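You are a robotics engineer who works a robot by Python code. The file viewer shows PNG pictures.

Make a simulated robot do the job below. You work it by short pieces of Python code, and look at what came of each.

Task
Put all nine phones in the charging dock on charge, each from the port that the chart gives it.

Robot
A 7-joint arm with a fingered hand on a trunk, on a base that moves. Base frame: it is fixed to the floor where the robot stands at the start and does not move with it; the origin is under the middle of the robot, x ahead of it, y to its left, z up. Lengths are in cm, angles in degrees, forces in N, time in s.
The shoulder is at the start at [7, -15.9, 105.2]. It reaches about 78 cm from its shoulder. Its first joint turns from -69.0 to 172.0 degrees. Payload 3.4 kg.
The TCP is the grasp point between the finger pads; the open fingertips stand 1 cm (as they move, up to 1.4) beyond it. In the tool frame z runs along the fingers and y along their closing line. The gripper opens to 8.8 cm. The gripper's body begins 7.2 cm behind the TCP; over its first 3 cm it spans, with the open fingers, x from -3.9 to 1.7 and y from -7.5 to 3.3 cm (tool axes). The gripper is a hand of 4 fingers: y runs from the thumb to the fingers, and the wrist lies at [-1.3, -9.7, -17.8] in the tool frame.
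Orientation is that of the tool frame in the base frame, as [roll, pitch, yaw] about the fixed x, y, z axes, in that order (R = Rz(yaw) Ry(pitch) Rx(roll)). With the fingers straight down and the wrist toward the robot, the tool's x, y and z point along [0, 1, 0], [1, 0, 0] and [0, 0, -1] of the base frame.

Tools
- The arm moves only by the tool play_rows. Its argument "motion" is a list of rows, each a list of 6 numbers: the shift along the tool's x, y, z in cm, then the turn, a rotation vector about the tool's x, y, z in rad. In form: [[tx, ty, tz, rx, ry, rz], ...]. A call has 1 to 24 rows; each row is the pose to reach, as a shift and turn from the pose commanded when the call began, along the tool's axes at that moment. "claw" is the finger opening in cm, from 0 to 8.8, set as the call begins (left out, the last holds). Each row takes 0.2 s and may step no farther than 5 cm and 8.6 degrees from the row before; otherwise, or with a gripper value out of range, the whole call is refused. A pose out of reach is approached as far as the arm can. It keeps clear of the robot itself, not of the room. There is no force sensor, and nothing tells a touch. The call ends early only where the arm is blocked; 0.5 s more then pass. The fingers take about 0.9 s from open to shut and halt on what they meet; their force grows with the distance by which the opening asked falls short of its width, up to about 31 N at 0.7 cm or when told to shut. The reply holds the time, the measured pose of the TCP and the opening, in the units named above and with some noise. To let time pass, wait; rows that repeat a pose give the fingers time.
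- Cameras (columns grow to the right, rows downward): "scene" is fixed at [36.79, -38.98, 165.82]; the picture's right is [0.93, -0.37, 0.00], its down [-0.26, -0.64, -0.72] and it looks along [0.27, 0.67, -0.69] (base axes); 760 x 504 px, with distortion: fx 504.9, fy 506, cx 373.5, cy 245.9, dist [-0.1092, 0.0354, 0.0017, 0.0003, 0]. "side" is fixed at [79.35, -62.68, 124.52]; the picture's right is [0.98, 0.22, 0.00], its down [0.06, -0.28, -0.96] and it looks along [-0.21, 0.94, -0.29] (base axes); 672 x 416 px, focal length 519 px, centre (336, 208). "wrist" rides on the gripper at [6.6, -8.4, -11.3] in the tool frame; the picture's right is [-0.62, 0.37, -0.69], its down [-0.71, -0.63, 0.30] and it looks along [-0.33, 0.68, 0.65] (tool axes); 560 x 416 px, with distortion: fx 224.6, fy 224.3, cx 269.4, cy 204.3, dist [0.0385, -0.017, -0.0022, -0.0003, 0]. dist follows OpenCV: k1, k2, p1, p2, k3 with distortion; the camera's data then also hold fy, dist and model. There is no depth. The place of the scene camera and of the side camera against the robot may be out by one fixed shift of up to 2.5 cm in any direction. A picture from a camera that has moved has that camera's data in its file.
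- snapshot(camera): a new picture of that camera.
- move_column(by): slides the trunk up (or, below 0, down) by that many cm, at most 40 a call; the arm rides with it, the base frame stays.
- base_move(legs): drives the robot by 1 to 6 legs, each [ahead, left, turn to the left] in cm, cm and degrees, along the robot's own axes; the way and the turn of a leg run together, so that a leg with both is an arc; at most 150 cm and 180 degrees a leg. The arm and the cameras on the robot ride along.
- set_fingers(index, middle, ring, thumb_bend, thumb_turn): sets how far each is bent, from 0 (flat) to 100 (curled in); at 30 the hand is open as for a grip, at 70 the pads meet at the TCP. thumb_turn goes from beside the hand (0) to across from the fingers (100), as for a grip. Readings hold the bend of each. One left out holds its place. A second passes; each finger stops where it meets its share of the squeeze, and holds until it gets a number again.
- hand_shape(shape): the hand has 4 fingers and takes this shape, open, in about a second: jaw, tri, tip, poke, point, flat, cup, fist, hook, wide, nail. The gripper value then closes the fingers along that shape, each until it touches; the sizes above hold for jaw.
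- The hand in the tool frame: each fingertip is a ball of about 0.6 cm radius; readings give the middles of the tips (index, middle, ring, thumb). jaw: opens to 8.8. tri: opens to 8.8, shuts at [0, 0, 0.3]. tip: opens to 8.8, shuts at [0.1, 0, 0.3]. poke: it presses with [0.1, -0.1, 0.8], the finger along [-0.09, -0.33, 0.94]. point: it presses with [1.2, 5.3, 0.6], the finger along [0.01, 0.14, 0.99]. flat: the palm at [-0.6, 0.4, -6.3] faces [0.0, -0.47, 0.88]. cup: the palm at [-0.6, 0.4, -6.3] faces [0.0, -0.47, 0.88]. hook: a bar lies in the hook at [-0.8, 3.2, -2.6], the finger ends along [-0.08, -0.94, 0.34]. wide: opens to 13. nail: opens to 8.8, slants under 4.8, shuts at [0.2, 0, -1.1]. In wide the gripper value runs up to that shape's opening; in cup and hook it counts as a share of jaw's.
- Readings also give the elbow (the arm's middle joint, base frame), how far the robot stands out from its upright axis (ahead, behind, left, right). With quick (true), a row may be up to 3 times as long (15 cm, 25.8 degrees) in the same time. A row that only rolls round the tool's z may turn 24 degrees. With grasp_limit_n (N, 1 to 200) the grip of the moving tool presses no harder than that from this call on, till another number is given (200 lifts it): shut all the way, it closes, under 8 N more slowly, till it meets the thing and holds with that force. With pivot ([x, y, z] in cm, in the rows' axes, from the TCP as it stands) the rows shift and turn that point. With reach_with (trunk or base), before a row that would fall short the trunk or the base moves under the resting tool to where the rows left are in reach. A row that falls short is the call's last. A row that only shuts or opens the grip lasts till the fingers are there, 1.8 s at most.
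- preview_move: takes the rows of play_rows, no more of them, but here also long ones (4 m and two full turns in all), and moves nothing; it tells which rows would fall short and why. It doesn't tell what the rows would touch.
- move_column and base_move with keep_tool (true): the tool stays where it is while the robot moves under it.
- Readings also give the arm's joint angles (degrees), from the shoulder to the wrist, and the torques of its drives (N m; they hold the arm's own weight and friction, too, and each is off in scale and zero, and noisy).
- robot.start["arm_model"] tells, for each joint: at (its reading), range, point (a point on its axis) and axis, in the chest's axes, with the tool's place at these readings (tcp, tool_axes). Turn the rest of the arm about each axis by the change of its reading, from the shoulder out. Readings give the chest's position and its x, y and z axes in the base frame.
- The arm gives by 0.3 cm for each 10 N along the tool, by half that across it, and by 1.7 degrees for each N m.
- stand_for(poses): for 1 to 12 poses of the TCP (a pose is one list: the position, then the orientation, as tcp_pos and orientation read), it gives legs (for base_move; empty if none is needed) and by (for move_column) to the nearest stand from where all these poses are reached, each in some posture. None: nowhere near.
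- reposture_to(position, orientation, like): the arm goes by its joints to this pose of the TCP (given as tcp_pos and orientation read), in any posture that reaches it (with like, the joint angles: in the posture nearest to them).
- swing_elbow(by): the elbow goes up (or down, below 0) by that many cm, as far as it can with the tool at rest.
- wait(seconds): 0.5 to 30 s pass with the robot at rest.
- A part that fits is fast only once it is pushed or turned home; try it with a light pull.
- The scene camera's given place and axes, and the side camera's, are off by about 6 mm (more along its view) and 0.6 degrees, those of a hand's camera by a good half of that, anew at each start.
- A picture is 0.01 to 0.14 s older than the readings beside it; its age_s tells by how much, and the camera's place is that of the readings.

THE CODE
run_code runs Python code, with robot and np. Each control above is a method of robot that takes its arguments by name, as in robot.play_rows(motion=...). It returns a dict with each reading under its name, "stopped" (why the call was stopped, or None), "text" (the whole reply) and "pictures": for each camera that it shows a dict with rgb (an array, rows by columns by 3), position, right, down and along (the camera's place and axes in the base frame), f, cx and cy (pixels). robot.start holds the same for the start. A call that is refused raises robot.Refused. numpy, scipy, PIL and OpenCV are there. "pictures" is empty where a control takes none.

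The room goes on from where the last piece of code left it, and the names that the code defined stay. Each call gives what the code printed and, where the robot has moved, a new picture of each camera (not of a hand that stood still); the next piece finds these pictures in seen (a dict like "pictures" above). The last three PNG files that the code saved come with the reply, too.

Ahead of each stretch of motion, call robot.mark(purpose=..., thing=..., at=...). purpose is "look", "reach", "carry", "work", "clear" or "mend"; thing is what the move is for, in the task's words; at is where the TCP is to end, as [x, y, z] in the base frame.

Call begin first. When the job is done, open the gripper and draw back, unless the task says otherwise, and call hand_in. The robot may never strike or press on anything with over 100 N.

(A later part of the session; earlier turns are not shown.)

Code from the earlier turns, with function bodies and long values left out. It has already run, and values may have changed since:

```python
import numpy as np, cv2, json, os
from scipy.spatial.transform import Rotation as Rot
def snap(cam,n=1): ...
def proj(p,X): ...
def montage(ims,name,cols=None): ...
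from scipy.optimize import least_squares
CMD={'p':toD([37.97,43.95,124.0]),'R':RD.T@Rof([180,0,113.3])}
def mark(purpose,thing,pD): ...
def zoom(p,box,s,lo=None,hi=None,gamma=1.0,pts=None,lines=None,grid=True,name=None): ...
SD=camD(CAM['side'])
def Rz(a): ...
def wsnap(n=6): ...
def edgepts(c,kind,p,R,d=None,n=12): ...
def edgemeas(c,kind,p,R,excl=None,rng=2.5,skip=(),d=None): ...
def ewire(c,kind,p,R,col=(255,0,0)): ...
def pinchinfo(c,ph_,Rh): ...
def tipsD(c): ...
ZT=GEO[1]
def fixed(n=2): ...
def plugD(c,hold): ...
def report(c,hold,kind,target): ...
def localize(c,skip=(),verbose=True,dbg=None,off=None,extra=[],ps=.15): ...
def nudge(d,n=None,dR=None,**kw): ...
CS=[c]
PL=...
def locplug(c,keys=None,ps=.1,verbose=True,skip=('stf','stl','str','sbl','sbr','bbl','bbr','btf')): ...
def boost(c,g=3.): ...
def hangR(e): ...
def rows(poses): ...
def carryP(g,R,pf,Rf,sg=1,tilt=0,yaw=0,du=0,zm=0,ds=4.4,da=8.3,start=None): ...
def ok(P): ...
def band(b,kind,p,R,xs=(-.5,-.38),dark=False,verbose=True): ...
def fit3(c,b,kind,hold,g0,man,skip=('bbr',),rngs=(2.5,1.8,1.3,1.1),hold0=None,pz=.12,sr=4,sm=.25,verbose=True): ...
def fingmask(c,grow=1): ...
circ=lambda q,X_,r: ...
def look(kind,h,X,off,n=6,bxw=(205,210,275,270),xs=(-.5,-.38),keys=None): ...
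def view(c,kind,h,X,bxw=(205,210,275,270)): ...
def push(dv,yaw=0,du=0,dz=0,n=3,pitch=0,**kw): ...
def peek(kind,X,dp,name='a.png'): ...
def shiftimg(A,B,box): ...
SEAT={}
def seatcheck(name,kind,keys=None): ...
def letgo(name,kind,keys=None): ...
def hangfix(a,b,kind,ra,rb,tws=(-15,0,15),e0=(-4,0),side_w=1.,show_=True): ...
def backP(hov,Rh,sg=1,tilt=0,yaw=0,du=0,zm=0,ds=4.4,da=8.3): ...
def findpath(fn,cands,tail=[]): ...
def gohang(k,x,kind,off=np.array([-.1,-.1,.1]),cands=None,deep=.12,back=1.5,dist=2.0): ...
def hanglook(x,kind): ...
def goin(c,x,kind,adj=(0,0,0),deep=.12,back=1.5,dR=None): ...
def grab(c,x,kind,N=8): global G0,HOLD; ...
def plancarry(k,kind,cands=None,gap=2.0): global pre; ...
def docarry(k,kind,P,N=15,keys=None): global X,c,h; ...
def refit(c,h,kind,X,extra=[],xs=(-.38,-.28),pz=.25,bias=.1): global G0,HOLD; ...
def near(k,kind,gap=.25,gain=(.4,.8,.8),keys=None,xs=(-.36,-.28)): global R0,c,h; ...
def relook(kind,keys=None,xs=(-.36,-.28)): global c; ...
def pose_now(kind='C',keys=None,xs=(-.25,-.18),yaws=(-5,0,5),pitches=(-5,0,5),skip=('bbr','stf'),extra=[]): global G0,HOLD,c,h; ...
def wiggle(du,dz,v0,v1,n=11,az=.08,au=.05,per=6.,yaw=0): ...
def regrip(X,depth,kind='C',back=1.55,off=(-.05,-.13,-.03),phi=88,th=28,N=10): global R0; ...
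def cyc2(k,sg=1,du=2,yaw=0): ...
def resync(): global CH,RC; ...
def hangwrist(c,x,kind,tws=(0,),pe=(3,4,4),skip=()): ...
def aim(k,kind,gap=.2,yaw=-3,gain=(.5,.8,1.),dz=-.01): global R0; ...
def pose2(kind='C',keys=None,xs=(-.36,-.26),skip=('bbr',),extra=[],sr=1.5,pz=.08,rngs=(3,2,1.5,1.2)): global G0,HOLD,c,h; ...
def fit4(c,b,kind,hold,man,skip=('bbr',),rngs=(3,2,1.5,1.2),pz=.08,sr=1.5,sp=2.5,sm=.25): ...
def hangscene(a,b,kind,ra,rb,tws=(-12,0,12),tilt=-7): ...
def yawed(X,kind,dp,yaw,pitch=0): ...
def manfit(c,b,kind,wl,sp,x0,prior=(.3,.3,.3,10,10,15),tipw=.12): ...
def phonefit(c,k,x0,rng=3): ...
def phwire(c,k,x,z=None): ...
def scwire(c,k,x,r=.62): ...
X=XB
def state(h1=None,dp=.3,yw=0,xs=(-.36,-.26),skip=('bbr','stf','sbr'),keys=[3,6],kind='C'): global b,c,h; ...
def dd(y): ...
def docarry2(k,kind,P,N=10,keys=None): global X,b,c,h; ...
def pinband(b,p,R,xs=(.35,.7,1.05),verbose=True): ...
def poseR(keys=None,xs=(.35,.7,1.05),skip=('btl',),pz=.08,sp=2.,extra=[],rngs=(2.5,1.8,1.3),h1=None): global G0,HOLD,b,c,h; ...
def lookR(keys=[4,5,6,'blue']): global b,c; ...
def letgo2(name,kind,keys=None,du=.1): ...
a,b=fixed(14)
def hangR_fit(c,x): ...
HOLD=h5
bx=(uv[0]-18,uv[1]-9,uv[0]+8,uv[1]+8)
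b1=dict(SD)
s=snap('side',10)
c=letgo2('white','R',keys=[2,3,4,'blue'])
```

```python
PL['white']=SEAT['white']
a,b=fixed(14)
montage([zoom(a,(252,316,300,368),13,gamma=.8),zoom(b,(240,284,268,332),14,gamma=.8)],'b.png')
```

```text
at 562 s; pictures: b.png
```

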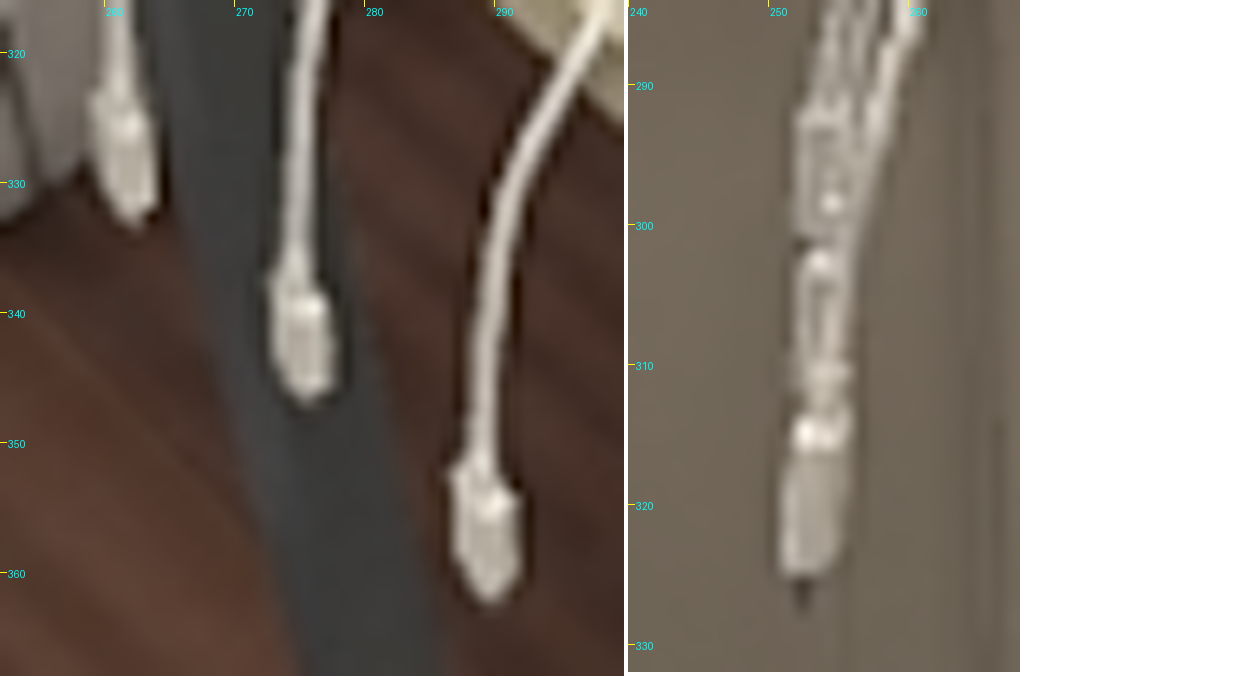

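```python
X3=hangfix(a,b,'C',(289.2,353.4),(253.7,314.5),tws=(-15,0,15),e0=(-7,0));print(X3)
```

```text
rear [ -9.82 -28.49  75.86] [array([-0.2,  0.3]), array([ 0.3, -0.2])]
hang [ -9.77 -28.69  73.73  -1.34   0.67 -12.9 ] +- [0.11 0.08 0.08 3.84 3.   3.66] score 3.0 of [4, 3]
hang [ -9.72 -28.88  73.75  -8.29   0.93  -0.32] +- [0.12 0.08 0.08 3.13 3.11 4.37] score 3.4 of [6, 3]
hang [ -9.73 -28.89  73.73 -10.31   0.87   5.65] +- [0.11 0.06 0.08 2.78 3.06 3.  ] score 4.9 of [6, 3]
[ -9.73 -28.89  73.73 -10.31   0.87   5.65]
at 562 s; pictures: a.png
```

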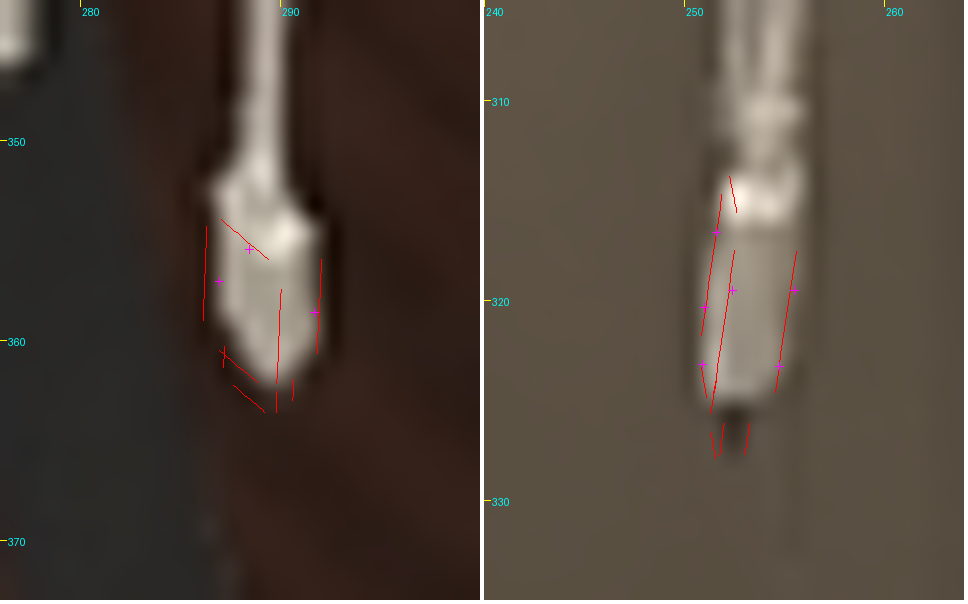

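```python
X3=np.array([-9.78,-28.8,73.8,-7.5,0,-4])
c=gohang(3,X3,'C',off=np.array([.0,.1,-.25]),deep=0,dist=2.2,back=1.55,cands=[(1,0,0,1),(1,5,18,1),(1,5,18,3),(1,0,20,0),(1,10,20,2),(1,0,-15,0)])
```

```text
(1, 0, 0, 1) 22 OK
t 567.0 tcpD [ -9.79 -31.21  75.92] ori [-179.2, 57.8, -161.6] open 2.09 stopped None 
 q [127.9, 139.1, 14.5, 106.6, 132.4, 31.5, 3.8] tau [-1.05, -4.36, 3.2, 2.52, 0.18, 0.08, -0.11] 
 tips [[0.06, 1.67, 0.33], [-0.6, -0.27, -3.95], [-2.02, -0.65, -4.81], [-0.07, -1.72, 0.31]] bend [59.0, 93.0, 95.0, 61.0, 100.0] elbow [ -2.47 -70.44 103.13] chest [-1.04, 33.64, 117.87]
tips [[-11.44 -30.86  75.58]
 [ -8.05 -31.04  75.73]] cmd off [ 0.25 -0.15 -0.28]
at 567 s; pictures: scene, wrist, side, a.png
```

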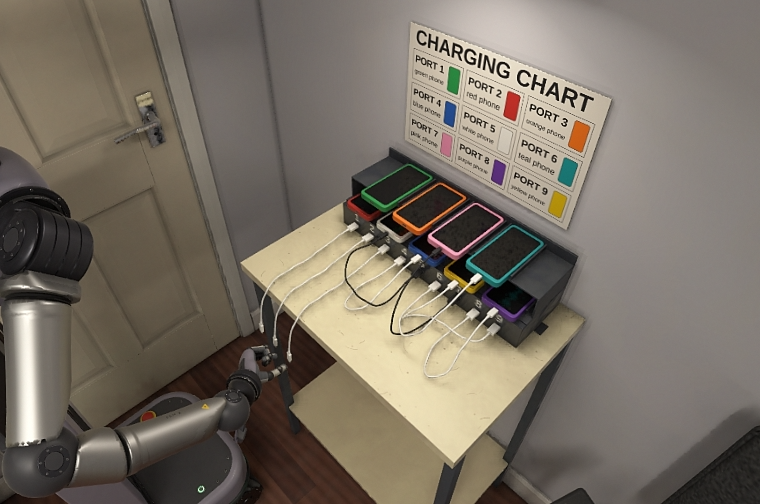

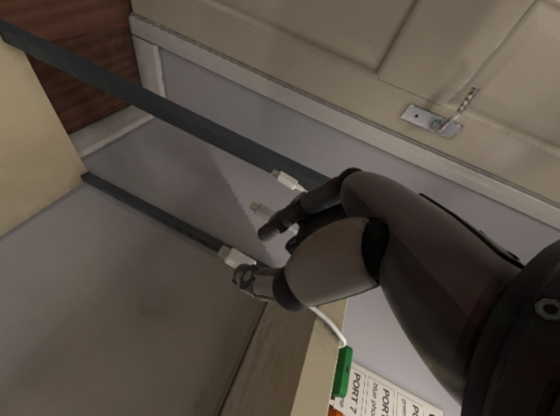

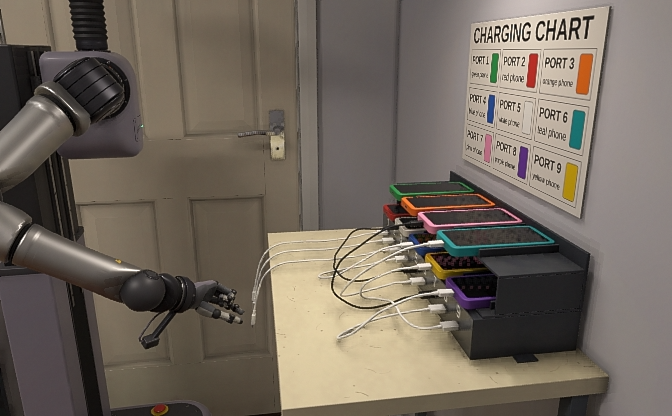

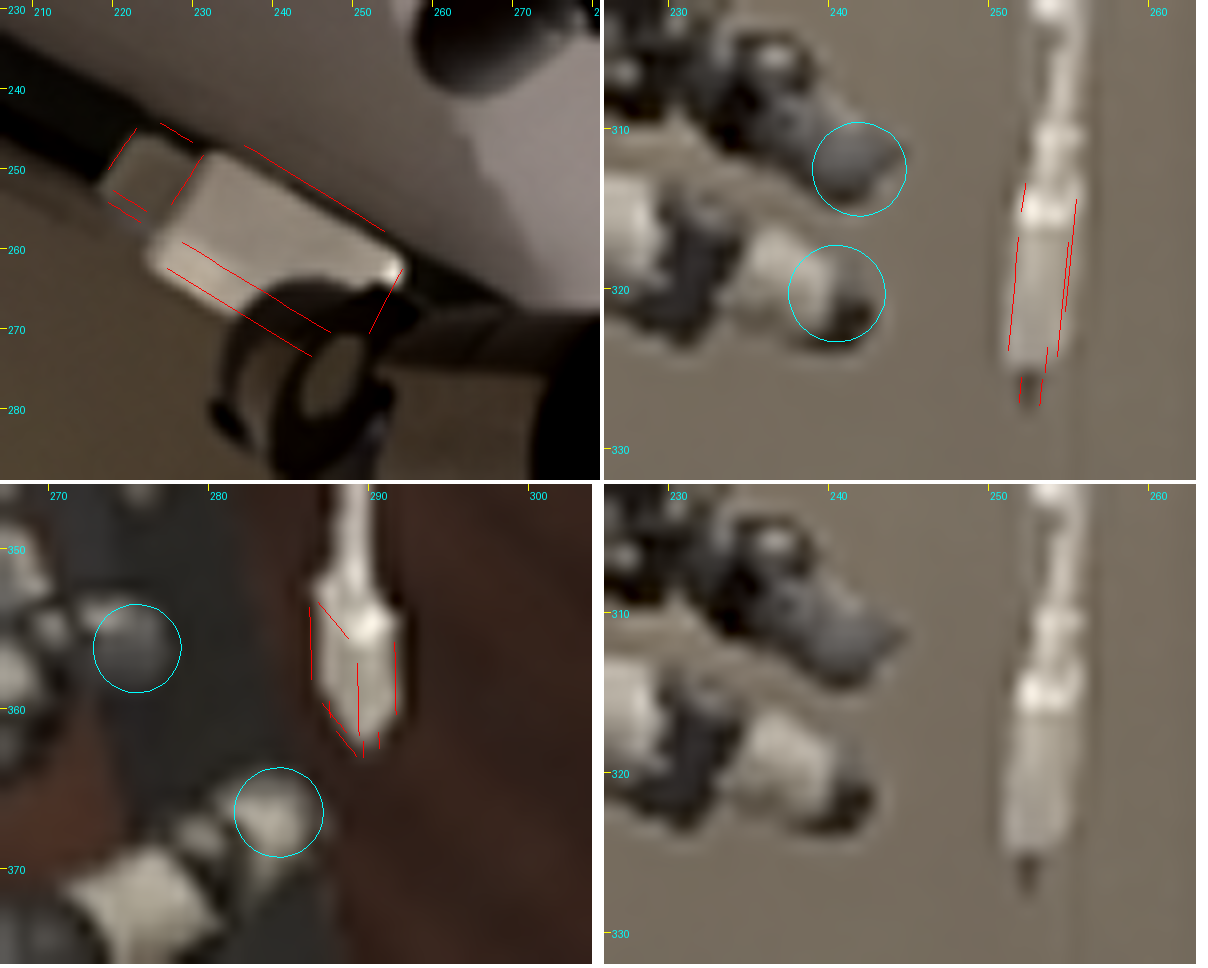

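```python
X3=np.array([-9.66,-28.8,73.8,-7.5,0,-10])
c=goin(c,X3,'C',deep=0,adj=(-.12,-.12,0),dR=Rz(-6),back=1.55)
def hang_fit(c,x,kind,skip=('btl','stl','bbr','sbr')):
    cw=wsnap(12);cw['tcp']=c['tcp'];cb=boost(cw);ex=fingmask(cw);y=x.copy();y0=y.copy()
    for rg in(3.5,2.5,1.8,1.3):
        M=edgemeas(cb,kind,y[:3],hangR(y[3:6]),ex,rg,skip)
        def f(y):
            E=edgepts(cb,kind,y[:3],hangR(y[3:6]))
            return np.r_[[((proj(cb,E[m[0]][m[1]]).mean(0)-m[2])@m[3])/m[4] if m[0] in E else 0 for m in M],(y-y0)/[.2,.03,.2,1,3,1]]
        s=least_squares(f,y,loss='soft_l1');y=s.x
    print(y,[(m[0],round(float(e*m[4]),1)) for m,e in zip(M,s.fun)]);print('tips in plug',(c['tp']-y[:3])@hangR(y[3:]))
    zoom(cw,(205,218,285,275),11,lo=12,hi=160,lines=ewire(cw,kind,y[:3],hangR(y[3:])),pts=[m[2] for m in M],name='b.png');return y
X3=hang_fit(c,X3,'C')
```

```text
move [-0.02  2.24 -0.31]
tips [[-11.59 -28.07  75.44]
 [ -8.24 -28.59  75.59]] cmd off [ 0.07  0.25 -0.11]
[ -9.69 -28.76  73.85  -8.39  -1.21 -10.4 ] [('bbl', -0.9), ('bbl', -0.6), ('bbl', -0.6), ('btr', 0.4), ('btr', 0.4), ('btr', 0.3), ('str', 0.0), ('btf', 0.1), ('btf', 0.6), ('btb', -0.2), ('btb', -0.3), ('stf', 0.1)]
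tips in plug [[-1.69 -1.94 -0.1 ]
 [-1.73  1.45 -0.18]]
at 569 s; pictures: scene, wrist, side, a.png, b.png
```

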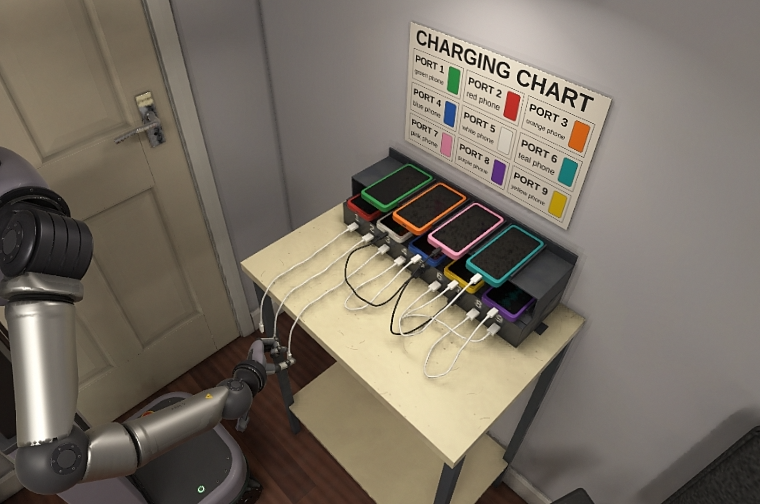

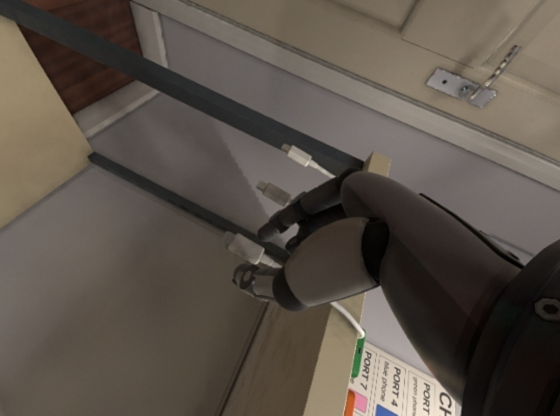

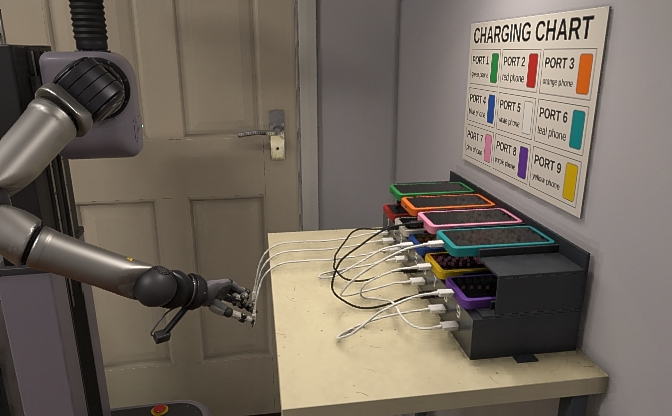

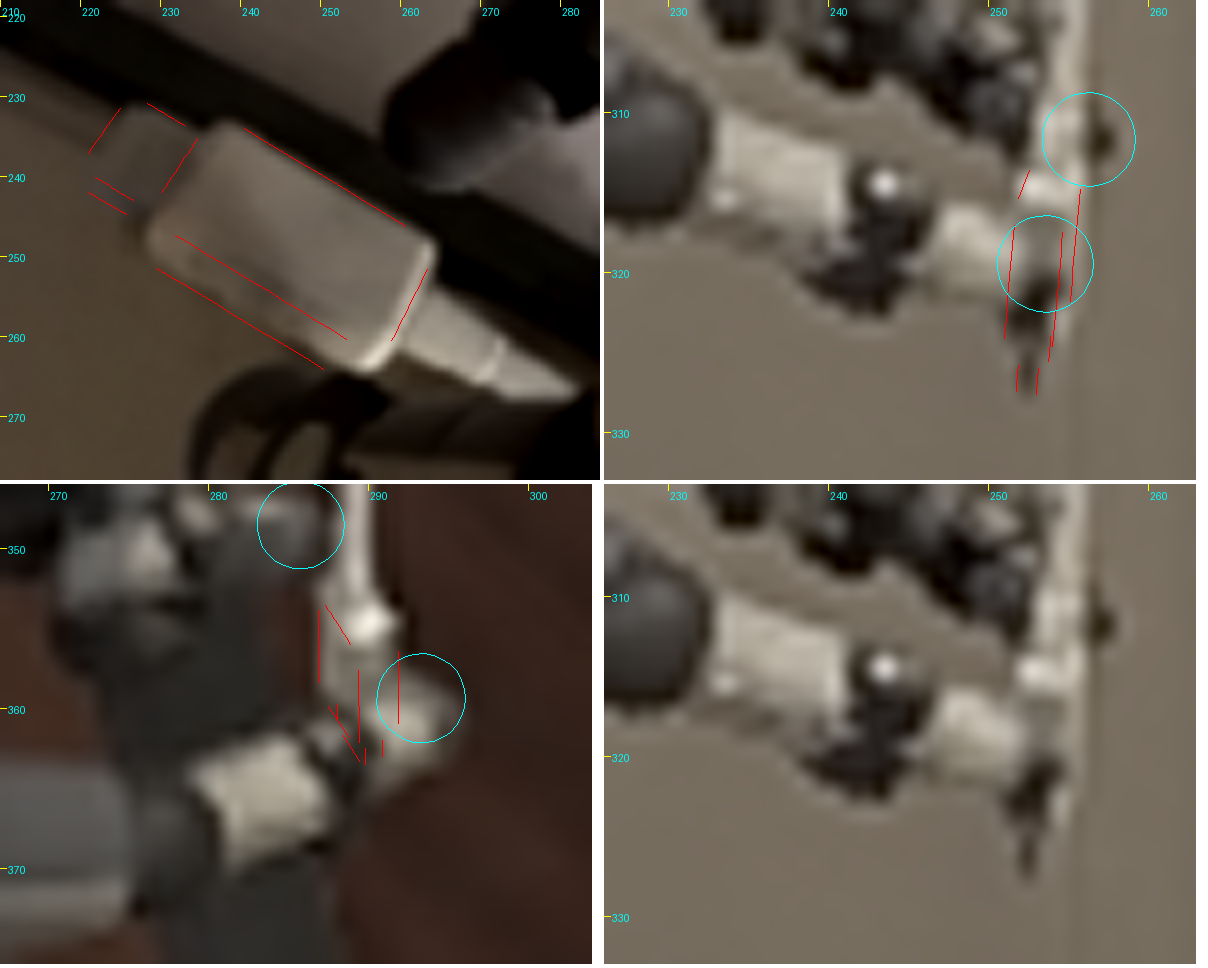

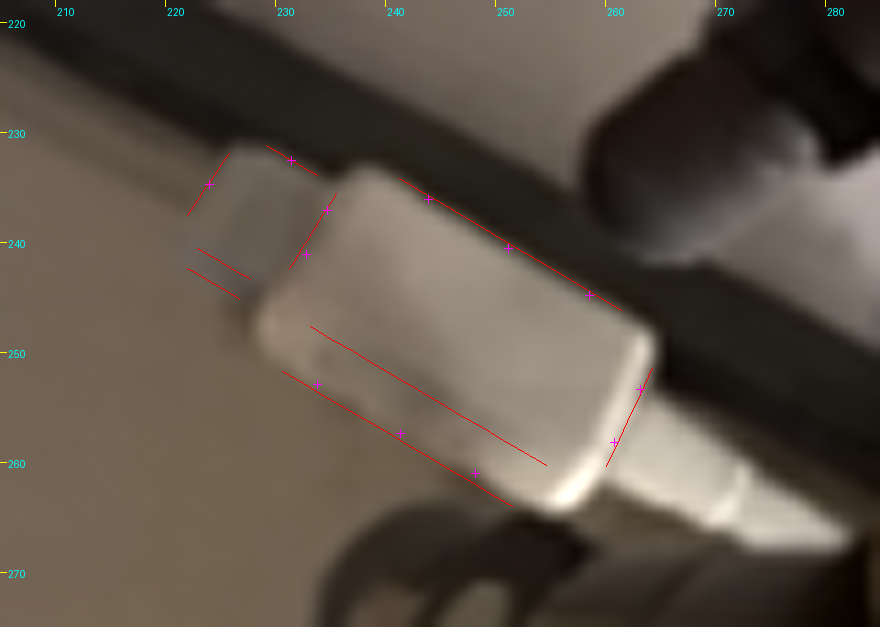

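```python
nudge([.08,-.09,-.13]);c=grab(c,X3,'C',N=9)
cw=wsnap(12);cw['tcp']=c['tcp'];cb=boost(cw)
h=fit4(cb,c['side'],'C',(HOLD[0]+HOLD[1]@np.array([0,.05,0]),HOLD[1]),[],skip=('btl','stl','bbr','sbr'),pz=.03,sr=1.5,sp=1.5,rngs=(4,3,2,1.3));print(pinchinfo(c,*h),np.degrees(Rot.from_matrix(HOLD[1].T@h[1]).as_rotvec()))
zoom(cw,(205,220,285,275),11,lo=12,hi=160,lines=ewire(cw,'C',*plugD(cw,h)),pts=[m[2] for m in cb['M']],name='b.png')
```

```text
t 570.7 tcpD [-10.02 -28.81  75.69] ori [-179.1, 57.7, -167.5] open 0.66 stopped None 
 q [131.9, 138.9, 10.7, 107.1, 131.0, 23.4, 7.8] tau [-0.28, -4.51, 3.21, 2.64, 0.2, 0.13, -0.16] 
 tips [[0.09, 1.02, 0.31], [-0.75, -0.34, -4.43], [-2.15, -0.56, -5.1], [0.0, -0.9, 0.26]] bend [66.0, 97.0, 98.0, 68.0, 100.0] elbow [ -2.38 -69.17 101.83] chest [-1.02, 33.65, 117.87]
tips [[-10.85 -28.41  75.26]
 [ -8.96 -28.73  75.38]] cmd off [ 0.1   0.14 -0.15]
[[-1.45 -1.15  0.07]
 [-1.5   0.77  0.06]]
d [ 0.04  0.02 -0.    0.22 -0.58 -0.61] side [] [('bbl', -0.7), ('btr', 0.8), ('btr', -0.0), ('btr', -0.1), ('str', 0.1), ('btf', -0.1), ('btf', 0.1), ('stf', -0.0)]
[[-1.48 -1.22  0.08]
 [-1.55  0.7   0.06]] [ 0.22 -0.58 -0.61]
at 571 s; pictures: scene, wrist, side, a.png, b.png
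```

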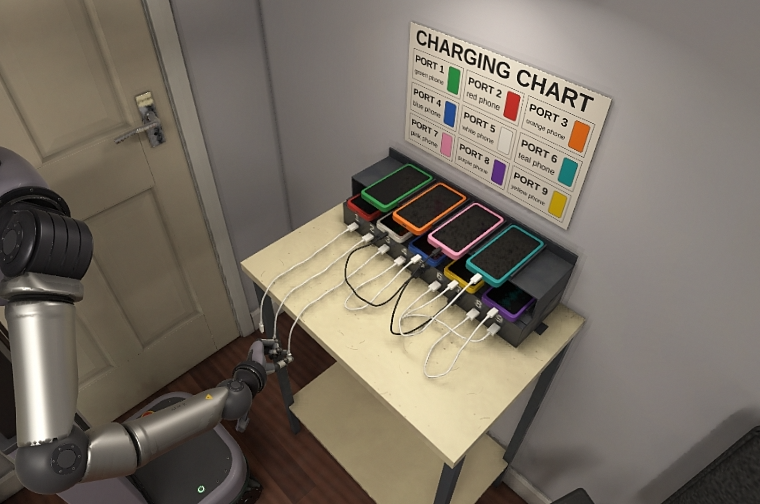

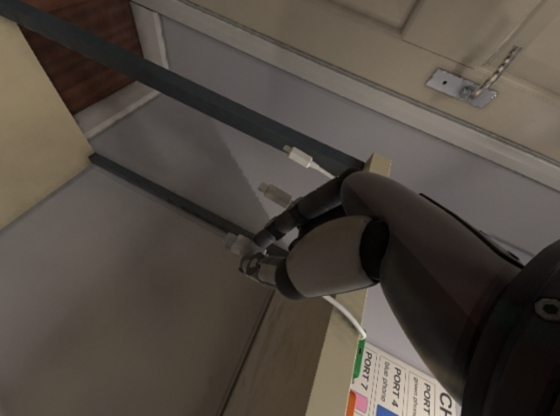

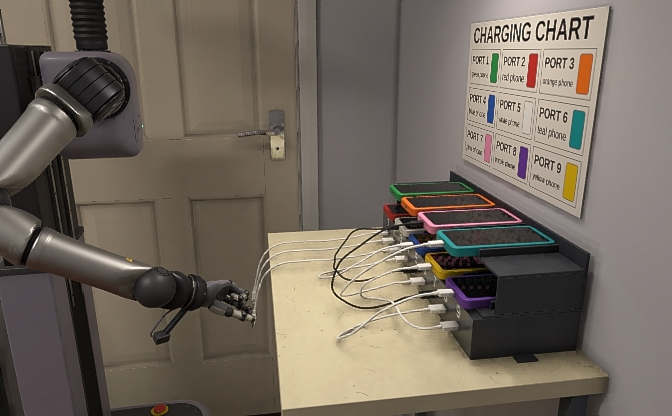

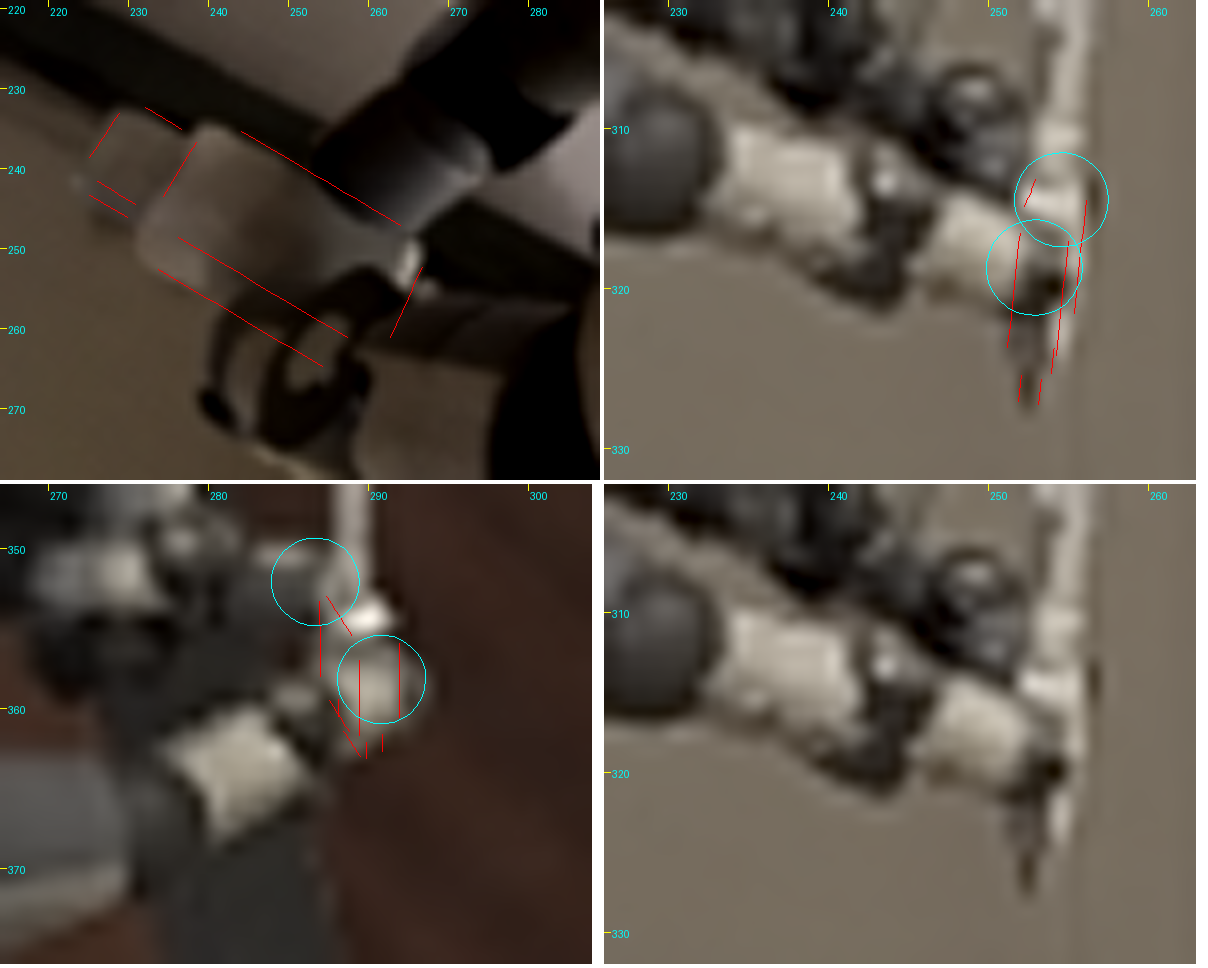

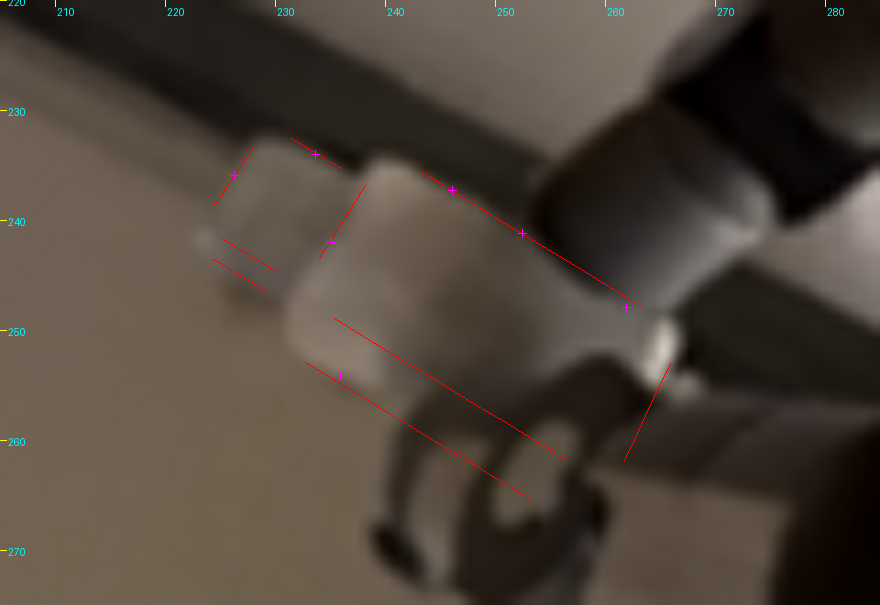

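```python
HOLD=(h[0]+h[1]@np.array([0,-.15,-.12]),h[1]);G0=pinchinfo(c,*HOLD);print(G0)
P=plancarry(3,'C',cands=[(1,0,0,1),(1,0,0,0),(1,5,18,3),(1,0,20,0),(1,10,20,2),(1,0,-15,0)])
if P: print(np.array([p for p,R in P]))
```

```text
[[-1.48 -1.07  0.2 ]
 [-1.55  0.85  0.18]]
(1, 0, 0, 1) 23 OK
[[ -9.98 -29.53  79.61]
 [ -9.98 -29.57  81.1 ]
 [ -9.98 -29.59  82.06]
 [ -9.98 -29.6   82.89]
 [ -9.98 -29.59  83.96]
 [ -9.94 -29.49  85.12]
 [ -9.87 -29.3   86.3 ]
 [ -9.78 -29.04  87.5 ]
 [ -9.66 -28.73  88.7 ]
 [ -9.53 -28.36  89.92]
 [ -9.27 -27.72  91.21]
 [ -8.91 -26.81  92.54]
 [ -8.46 -25.7   93.84]
 [ -7.98 -24.48  95.06]
 [ -7.48 -23.22  96.11]
 [ -6.9  -21.98  97.06]
 [ -6.13 -20.69  98.04]
 [ -5.31 -19.26  98.96]
 [ -4.58 -17.6   99.71]
 [ -4.1  -15.62 100.17]
 [ -4.   -13.17 100.23]
 [ -4.22  -9.34  99.51]
 [ -4.69  -4.65  98.28]]
at 571 s; pictures: scene, wrist, side
```

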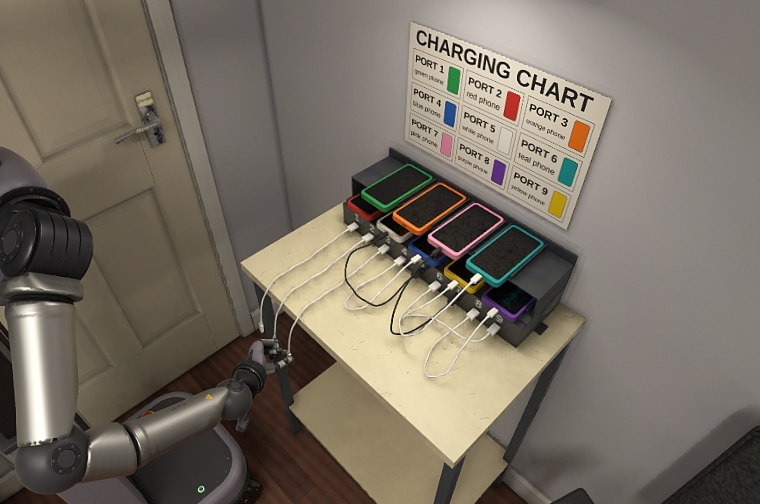

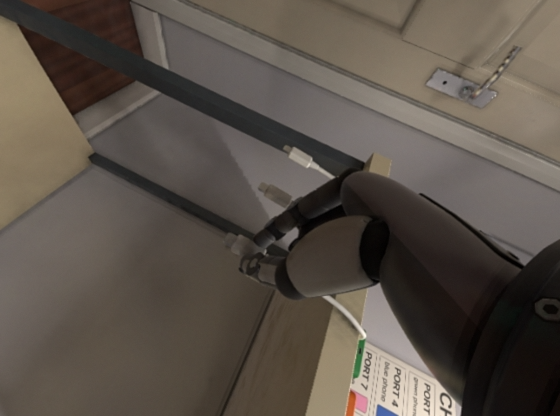

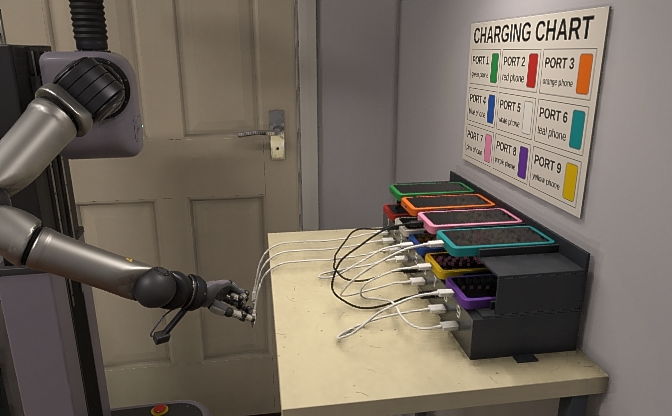

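```python
docarry2(3,'C',P,N=10,keys=[2,3,4,'blue','white','pink'])
```

```text
t 576.7 tcpD [-4.62 -4.49 98.  ] ori [178.9, -23.3, 21.0] open 0.46 stopped None 
 q [95.9, 55.6, 73.9, 89.6, 50.2, 88.0, -40.9] tau [13.25, -0.34, 5.33, -0.79, -0.44, 0.15, -0.19] 
 tips [[0.21, 0.94, 0.37], [-0.67, -0.25, -4.87], [-2.07, -0.38, -5.51], [0.14, -0.86, 0.36]] bend [66.0, 100.0, 100.0, 69.0, 100.0] elbow [ -0.43 -37.6  119.24] chest [-0.85, 33.76, 118.11]
loc +- [0.01 0.02 0.02] pts 1/2 edges 44/44 | tcp [-4.62 -4.63 97.81] off [ 0.07  0.02 -0.47] [ 0.02 -0.21 -0.09]
with plugs 38 shift [-0.01 -0.    0.01] +- [0.01 0.01 0.01] off [ 0.06  0.02 -0.46]
tip-target [ 0.07 -2.18 -0.41] roll,pitch(down+),yaw [-0.2  -0.03 -0.11]
at 577 s; pictures: scene, wrist, side, a.png
```

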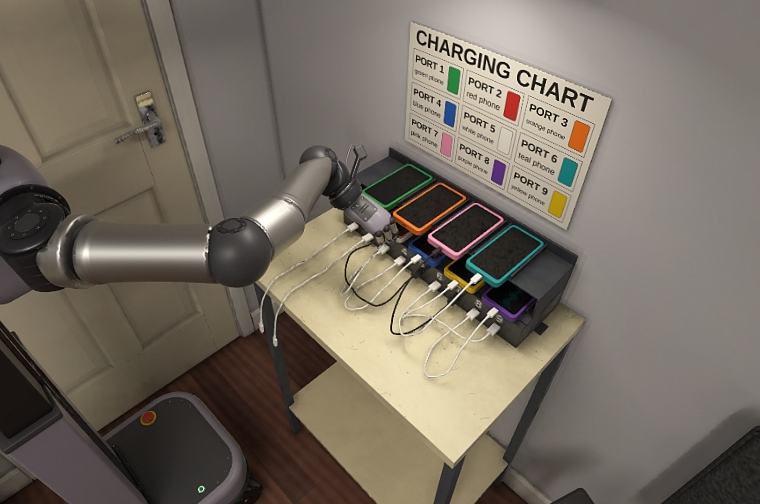

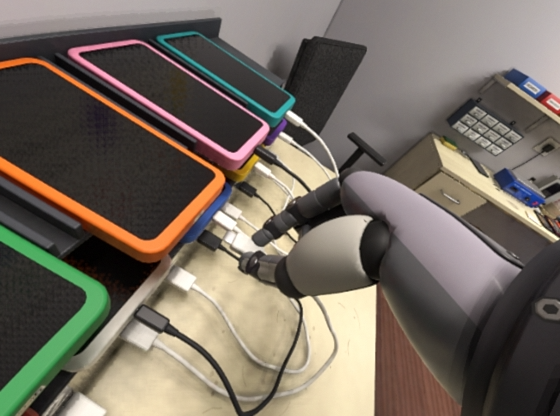

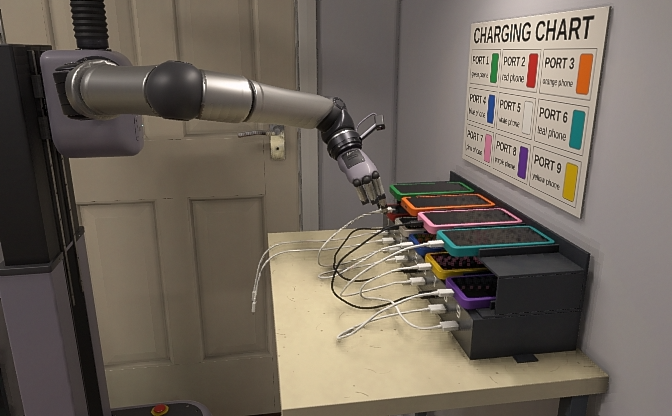

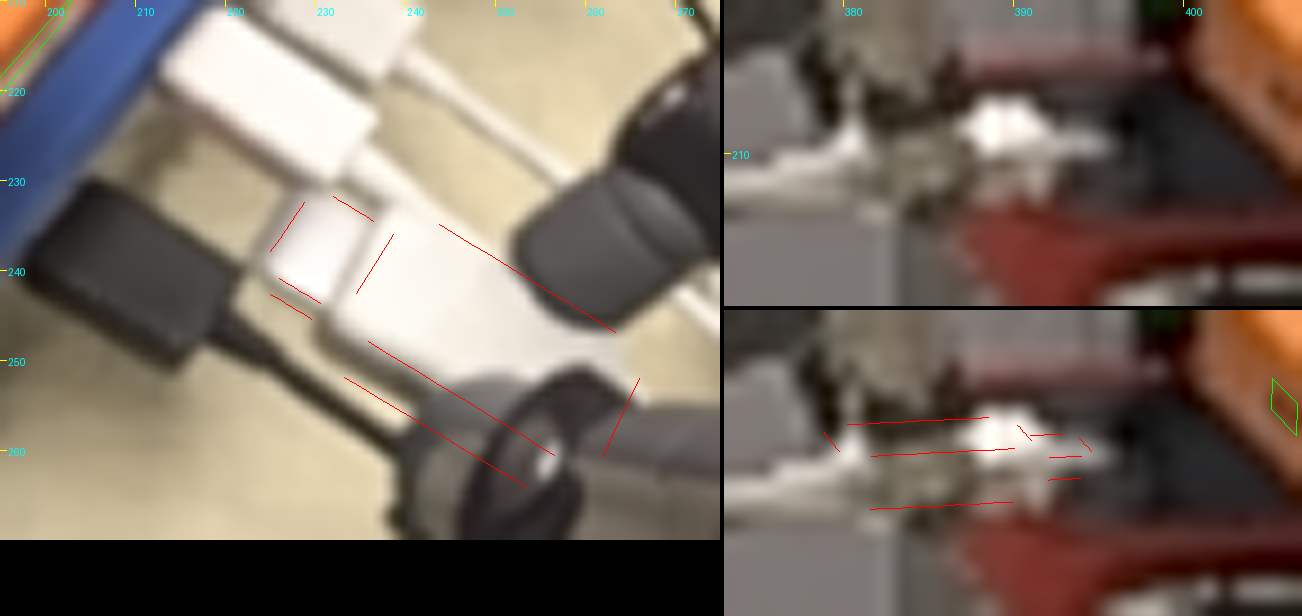

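```python
h1=(h[0]+h[1]@np.array([.14,-.05,0]),h[1])
man=[(p_,col,row-.2) for p_,col,row in band(b,'C',*plugD(c,h1),xs=(-.42,-.3))]
man+=[(np.array([-2.05,0,.28]),380.3,209.0-.2)]
h=fit4(c,b,'C',h1,man,pz=.15,sr=3,sp=4);report(c,h,'C',X);print(pinchinfo(c,*h));view(c,'C',h,X)
try: phonefit(c,'orange',[0,0,0])
except Exception as e: print(e)
print(X,proj(b,X))
```

```text
band x -0.42 col 389.3 centre off 0.25 width 2.80 hi 224
band x -0.3 col 390.0 centre off 0.25 width 2.80 hi 222
d [ 0.02 -0.04  0.01 -6.99  1.04  1.58] side [-0.03 -0.02 -0.02] [('btl', 0.3), ('bbl', 0.0), ('stl', -0.2), ('sbl', 0.1), ('btr', -0.0), ('btr', -0.8), ('str', 0.0), ('btf', -0.3), ('btf', 0.0), ('btb', 0.2), ('stf', -0.0), ('stf', 0.1)]
tip-target [ 0.1  -2.02 -0.44] roll,pitch(down+),yaw [-7.18  1.12  1.39]
[[-1.53 -0.92  0.07]
 [-1.53  0.87  0.24]]
orange shift u,v,yaw [-0.   -0.01  0.06] +- [0.01 0.01 0.16] 18 [[-2.5, 0.7], [-1.8, 0.7], [-0.9, 0.7], [0.0, 0.7], [0.9, 0.7], [1.8, 0.7], [2.5, 0.7], [-3.4, 1.6], [-3.4, 2.2], [-3.4, 2.9], [-3.4, 3.8], [-3.4, 6.0], [3.4, 1.6], [3.4, 2.2], [3.4, 2.9], [3.4, 3.8], [3.4, 6.0], [3.4, 9.0]]
[-4.73 -0.13 97.8 ] [[405.98 206.69]]
at 577 s; pictures: a.png
```

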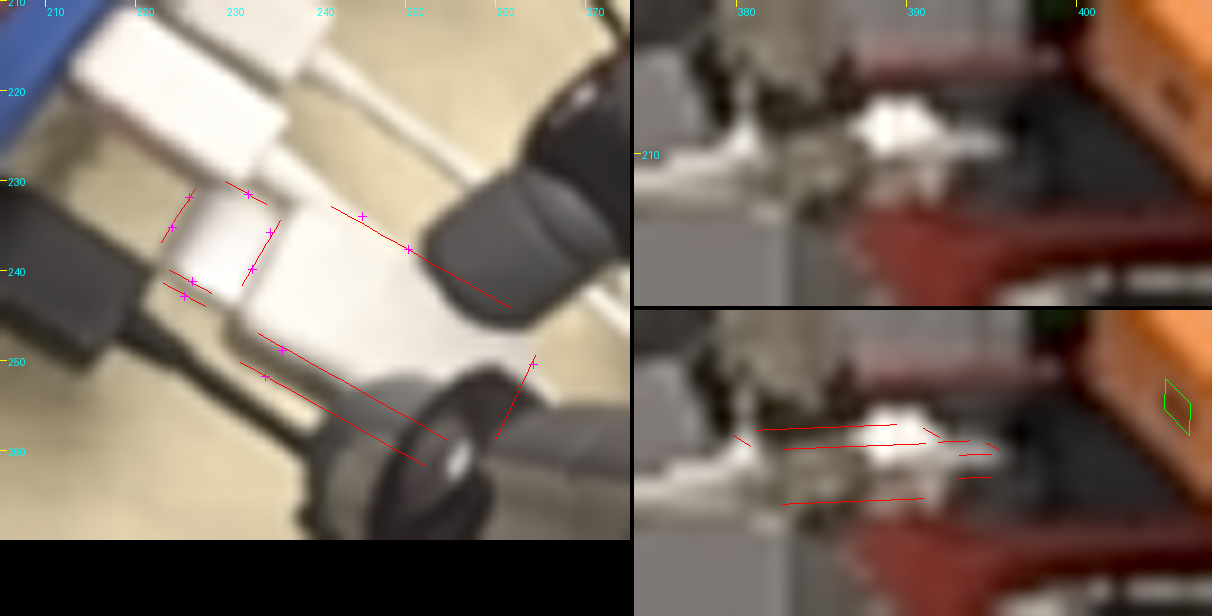

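```python
h=fit4(c,b,'C',h1,man,pz=.15,sr=.6,sp=4);report(c,h,'C',X);print(pinchinfo(c,*h))
HOLD=h;G0=pinchinfo(c,*h);aim(3,'C',gap=.3,yaw=-4);pose2(keys=[3,4,'blue','white','pink'],sr=.6)
```

```text
d [ 0.02 -0.06  0.03 -0.17  1.5   2.86] side [-0.04 -0.03 -0.03] [('bbl', 0.2), ('stl', 0.2), ('sbl', 0.1), ('btr', 0.0), ('btr', -0.8), ('str', -0.3), ('btf', -0.2), ('btf', 0.0), ('btb', 0.2), ('stf', 0.1)]
tip-target [ 0.07 -2.02 -0.44] roll,pitch(down+),yaw [-0.34  1.49  2.74]
[[-1.56 -0.88  0.16]
 [-1.51  0.92  0.12]]
move [-0.36  1.73  0.38]
loc +- [0.01 0.02 0.02] pts 1/2 edges 42/43 | tcp [-5.04 -3.06 98.27] off [ 0.01 -0.13 -0.38] [-0.06 -0.32  0.02]
with plugs 36 shift [-0.01  0.    0.  ] +- [0.01 0.02 0.02] off [ 0.   -0.13 -0.38]
same hold: tip-target [-0.06 -0.45  0.07] roll,pitch(down+),yaw [-0.31  0.34 -3.89]
band x -0.36 col 398.0 centre off 0.15 width 2.20 hi 242
band x -0.26 col 398.6 centre off 0.15 width 2.20 hi 240
d [-0.13  0.03  0.01 -0.34  0.03 -2.31] side [0.03 0.04] [('btl', 0.8), ('bbl', -0.2), ('stl', 1.0), ('sbl', -1.0), ('btr', 0.0), ('str', -0.1), ('btf', -0.5), ('btf', 0.0), ('stf', 0.5)]
tip-target [-0.02 -0.57  0.08] roll,pitch(down+),yaw [-0.67  0.34 -6.2 ]
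at 578 s; pictures: scene, wrist, side, a.png
```

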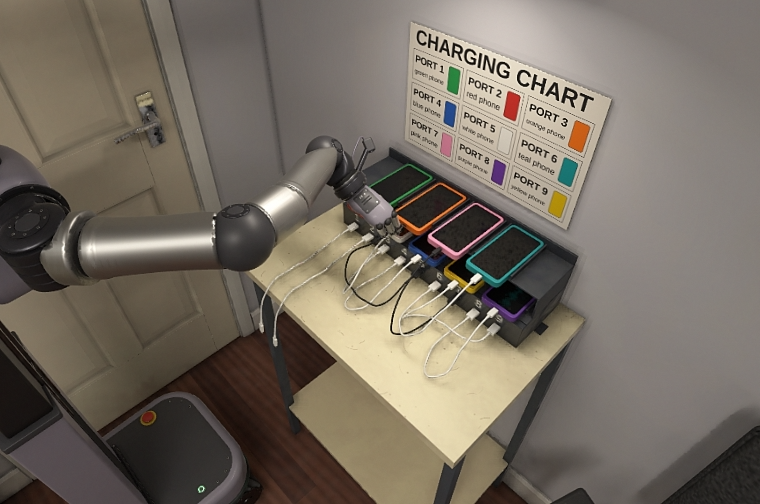

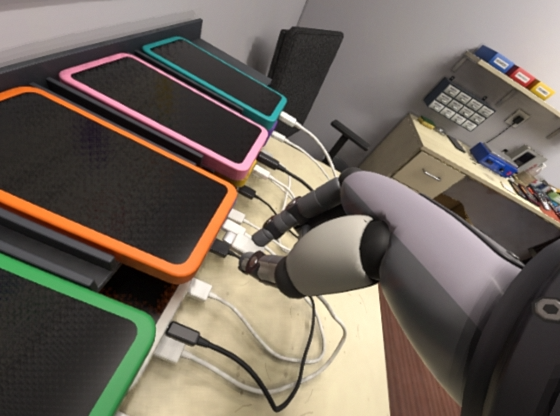

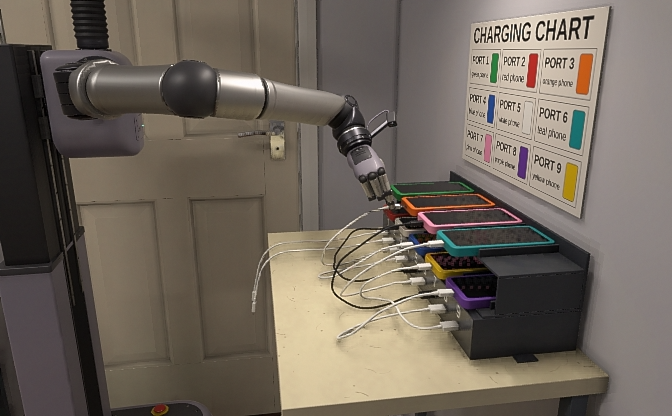

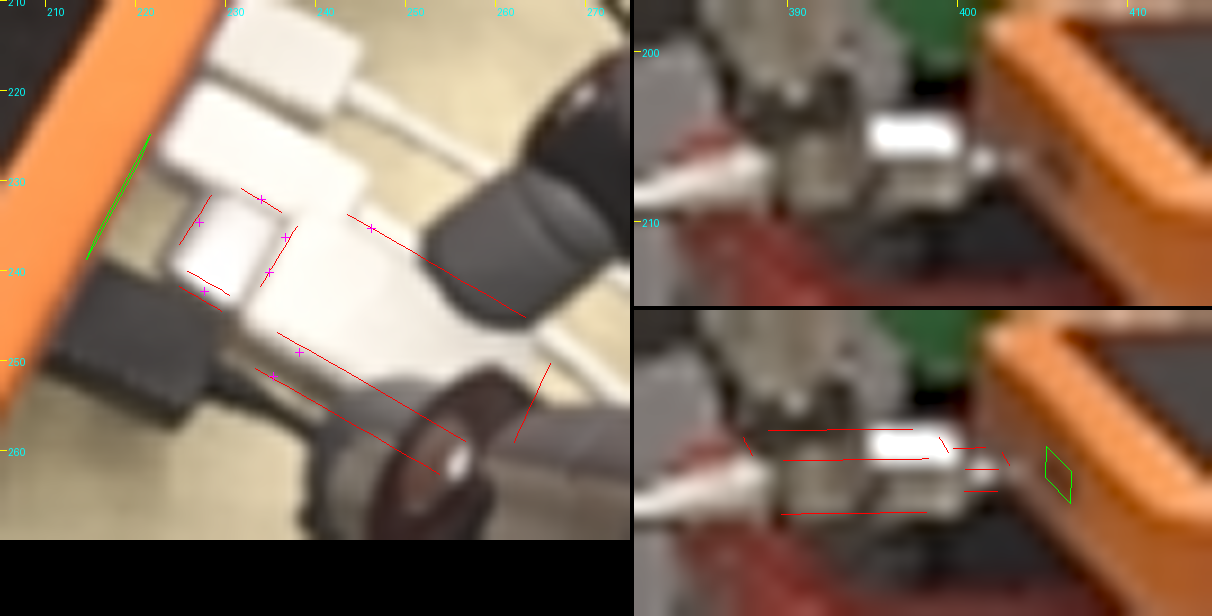

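```python
c0=CS[-2];h3=fit4(c0,c0['side'],'C',h1,man,pz=.15,sr=.6,sp=4);h=h3;HOLD=h
nudge([.04,.33,-.05])
def lookC(keys,xs=(-.4,-.28),kind='C'):
    global c,b
    c=localize(wsnap(8),off=c['off']);c=locplug(c,keys=keys,verbose=False);b=dict(SD);s=snap('side',12);b['avg']=s['avg'];b['rgb']=s['rgb'];b.pop('_f32',None);c['side']=b;CS.append(c)
    print('same hold',end=' ');report(c,h,kind,X);print('tips',tipsD(c)+[0,0,ZT]);band(b,kind,*plugD(c,h),xs=xs);view(c,kind,h,X)
K3=[3,4,'blue','white','pink'];lookC(K3)
```

```text
d [ 0.02 -0.06  0.03 -0.17  1.5   2.86] side [-0.04 -0.03 -0.03] [('bbl', 0.2), ('stl', 0.2), ('sbl', 0.1), ('btr', 0.0), ('btr', -0.8), ('str', -0.3), ('btf', -0.2), ('btf', 0.0), ('btb', 0.2), ('stf', 0.1)]
loc +- [0.01 0.02 0.03] pts 1/2 edges 40/41 | tcp [-4.94 -2.67 98.25] off [ 0.07 -0.07 -0.36] [ 0.02 -0.37 -0.  ]
same hold tip-target [ 0.04 -0.06  0.06] roll,pitch(down+),yaw [-0.37  0.3  -3.92]
tips [[-4.07 -2.39 98.01]
 [-5.85 -2.44 98.12]]
band x -0.4 col 400.0 centre off 0.15 width 2.40 hi 233
band x -0.28 col 400.7 centre off 0.15 width 2.40 hi 221
at 579 s; pictures: scene, wrist, side, a.png
```

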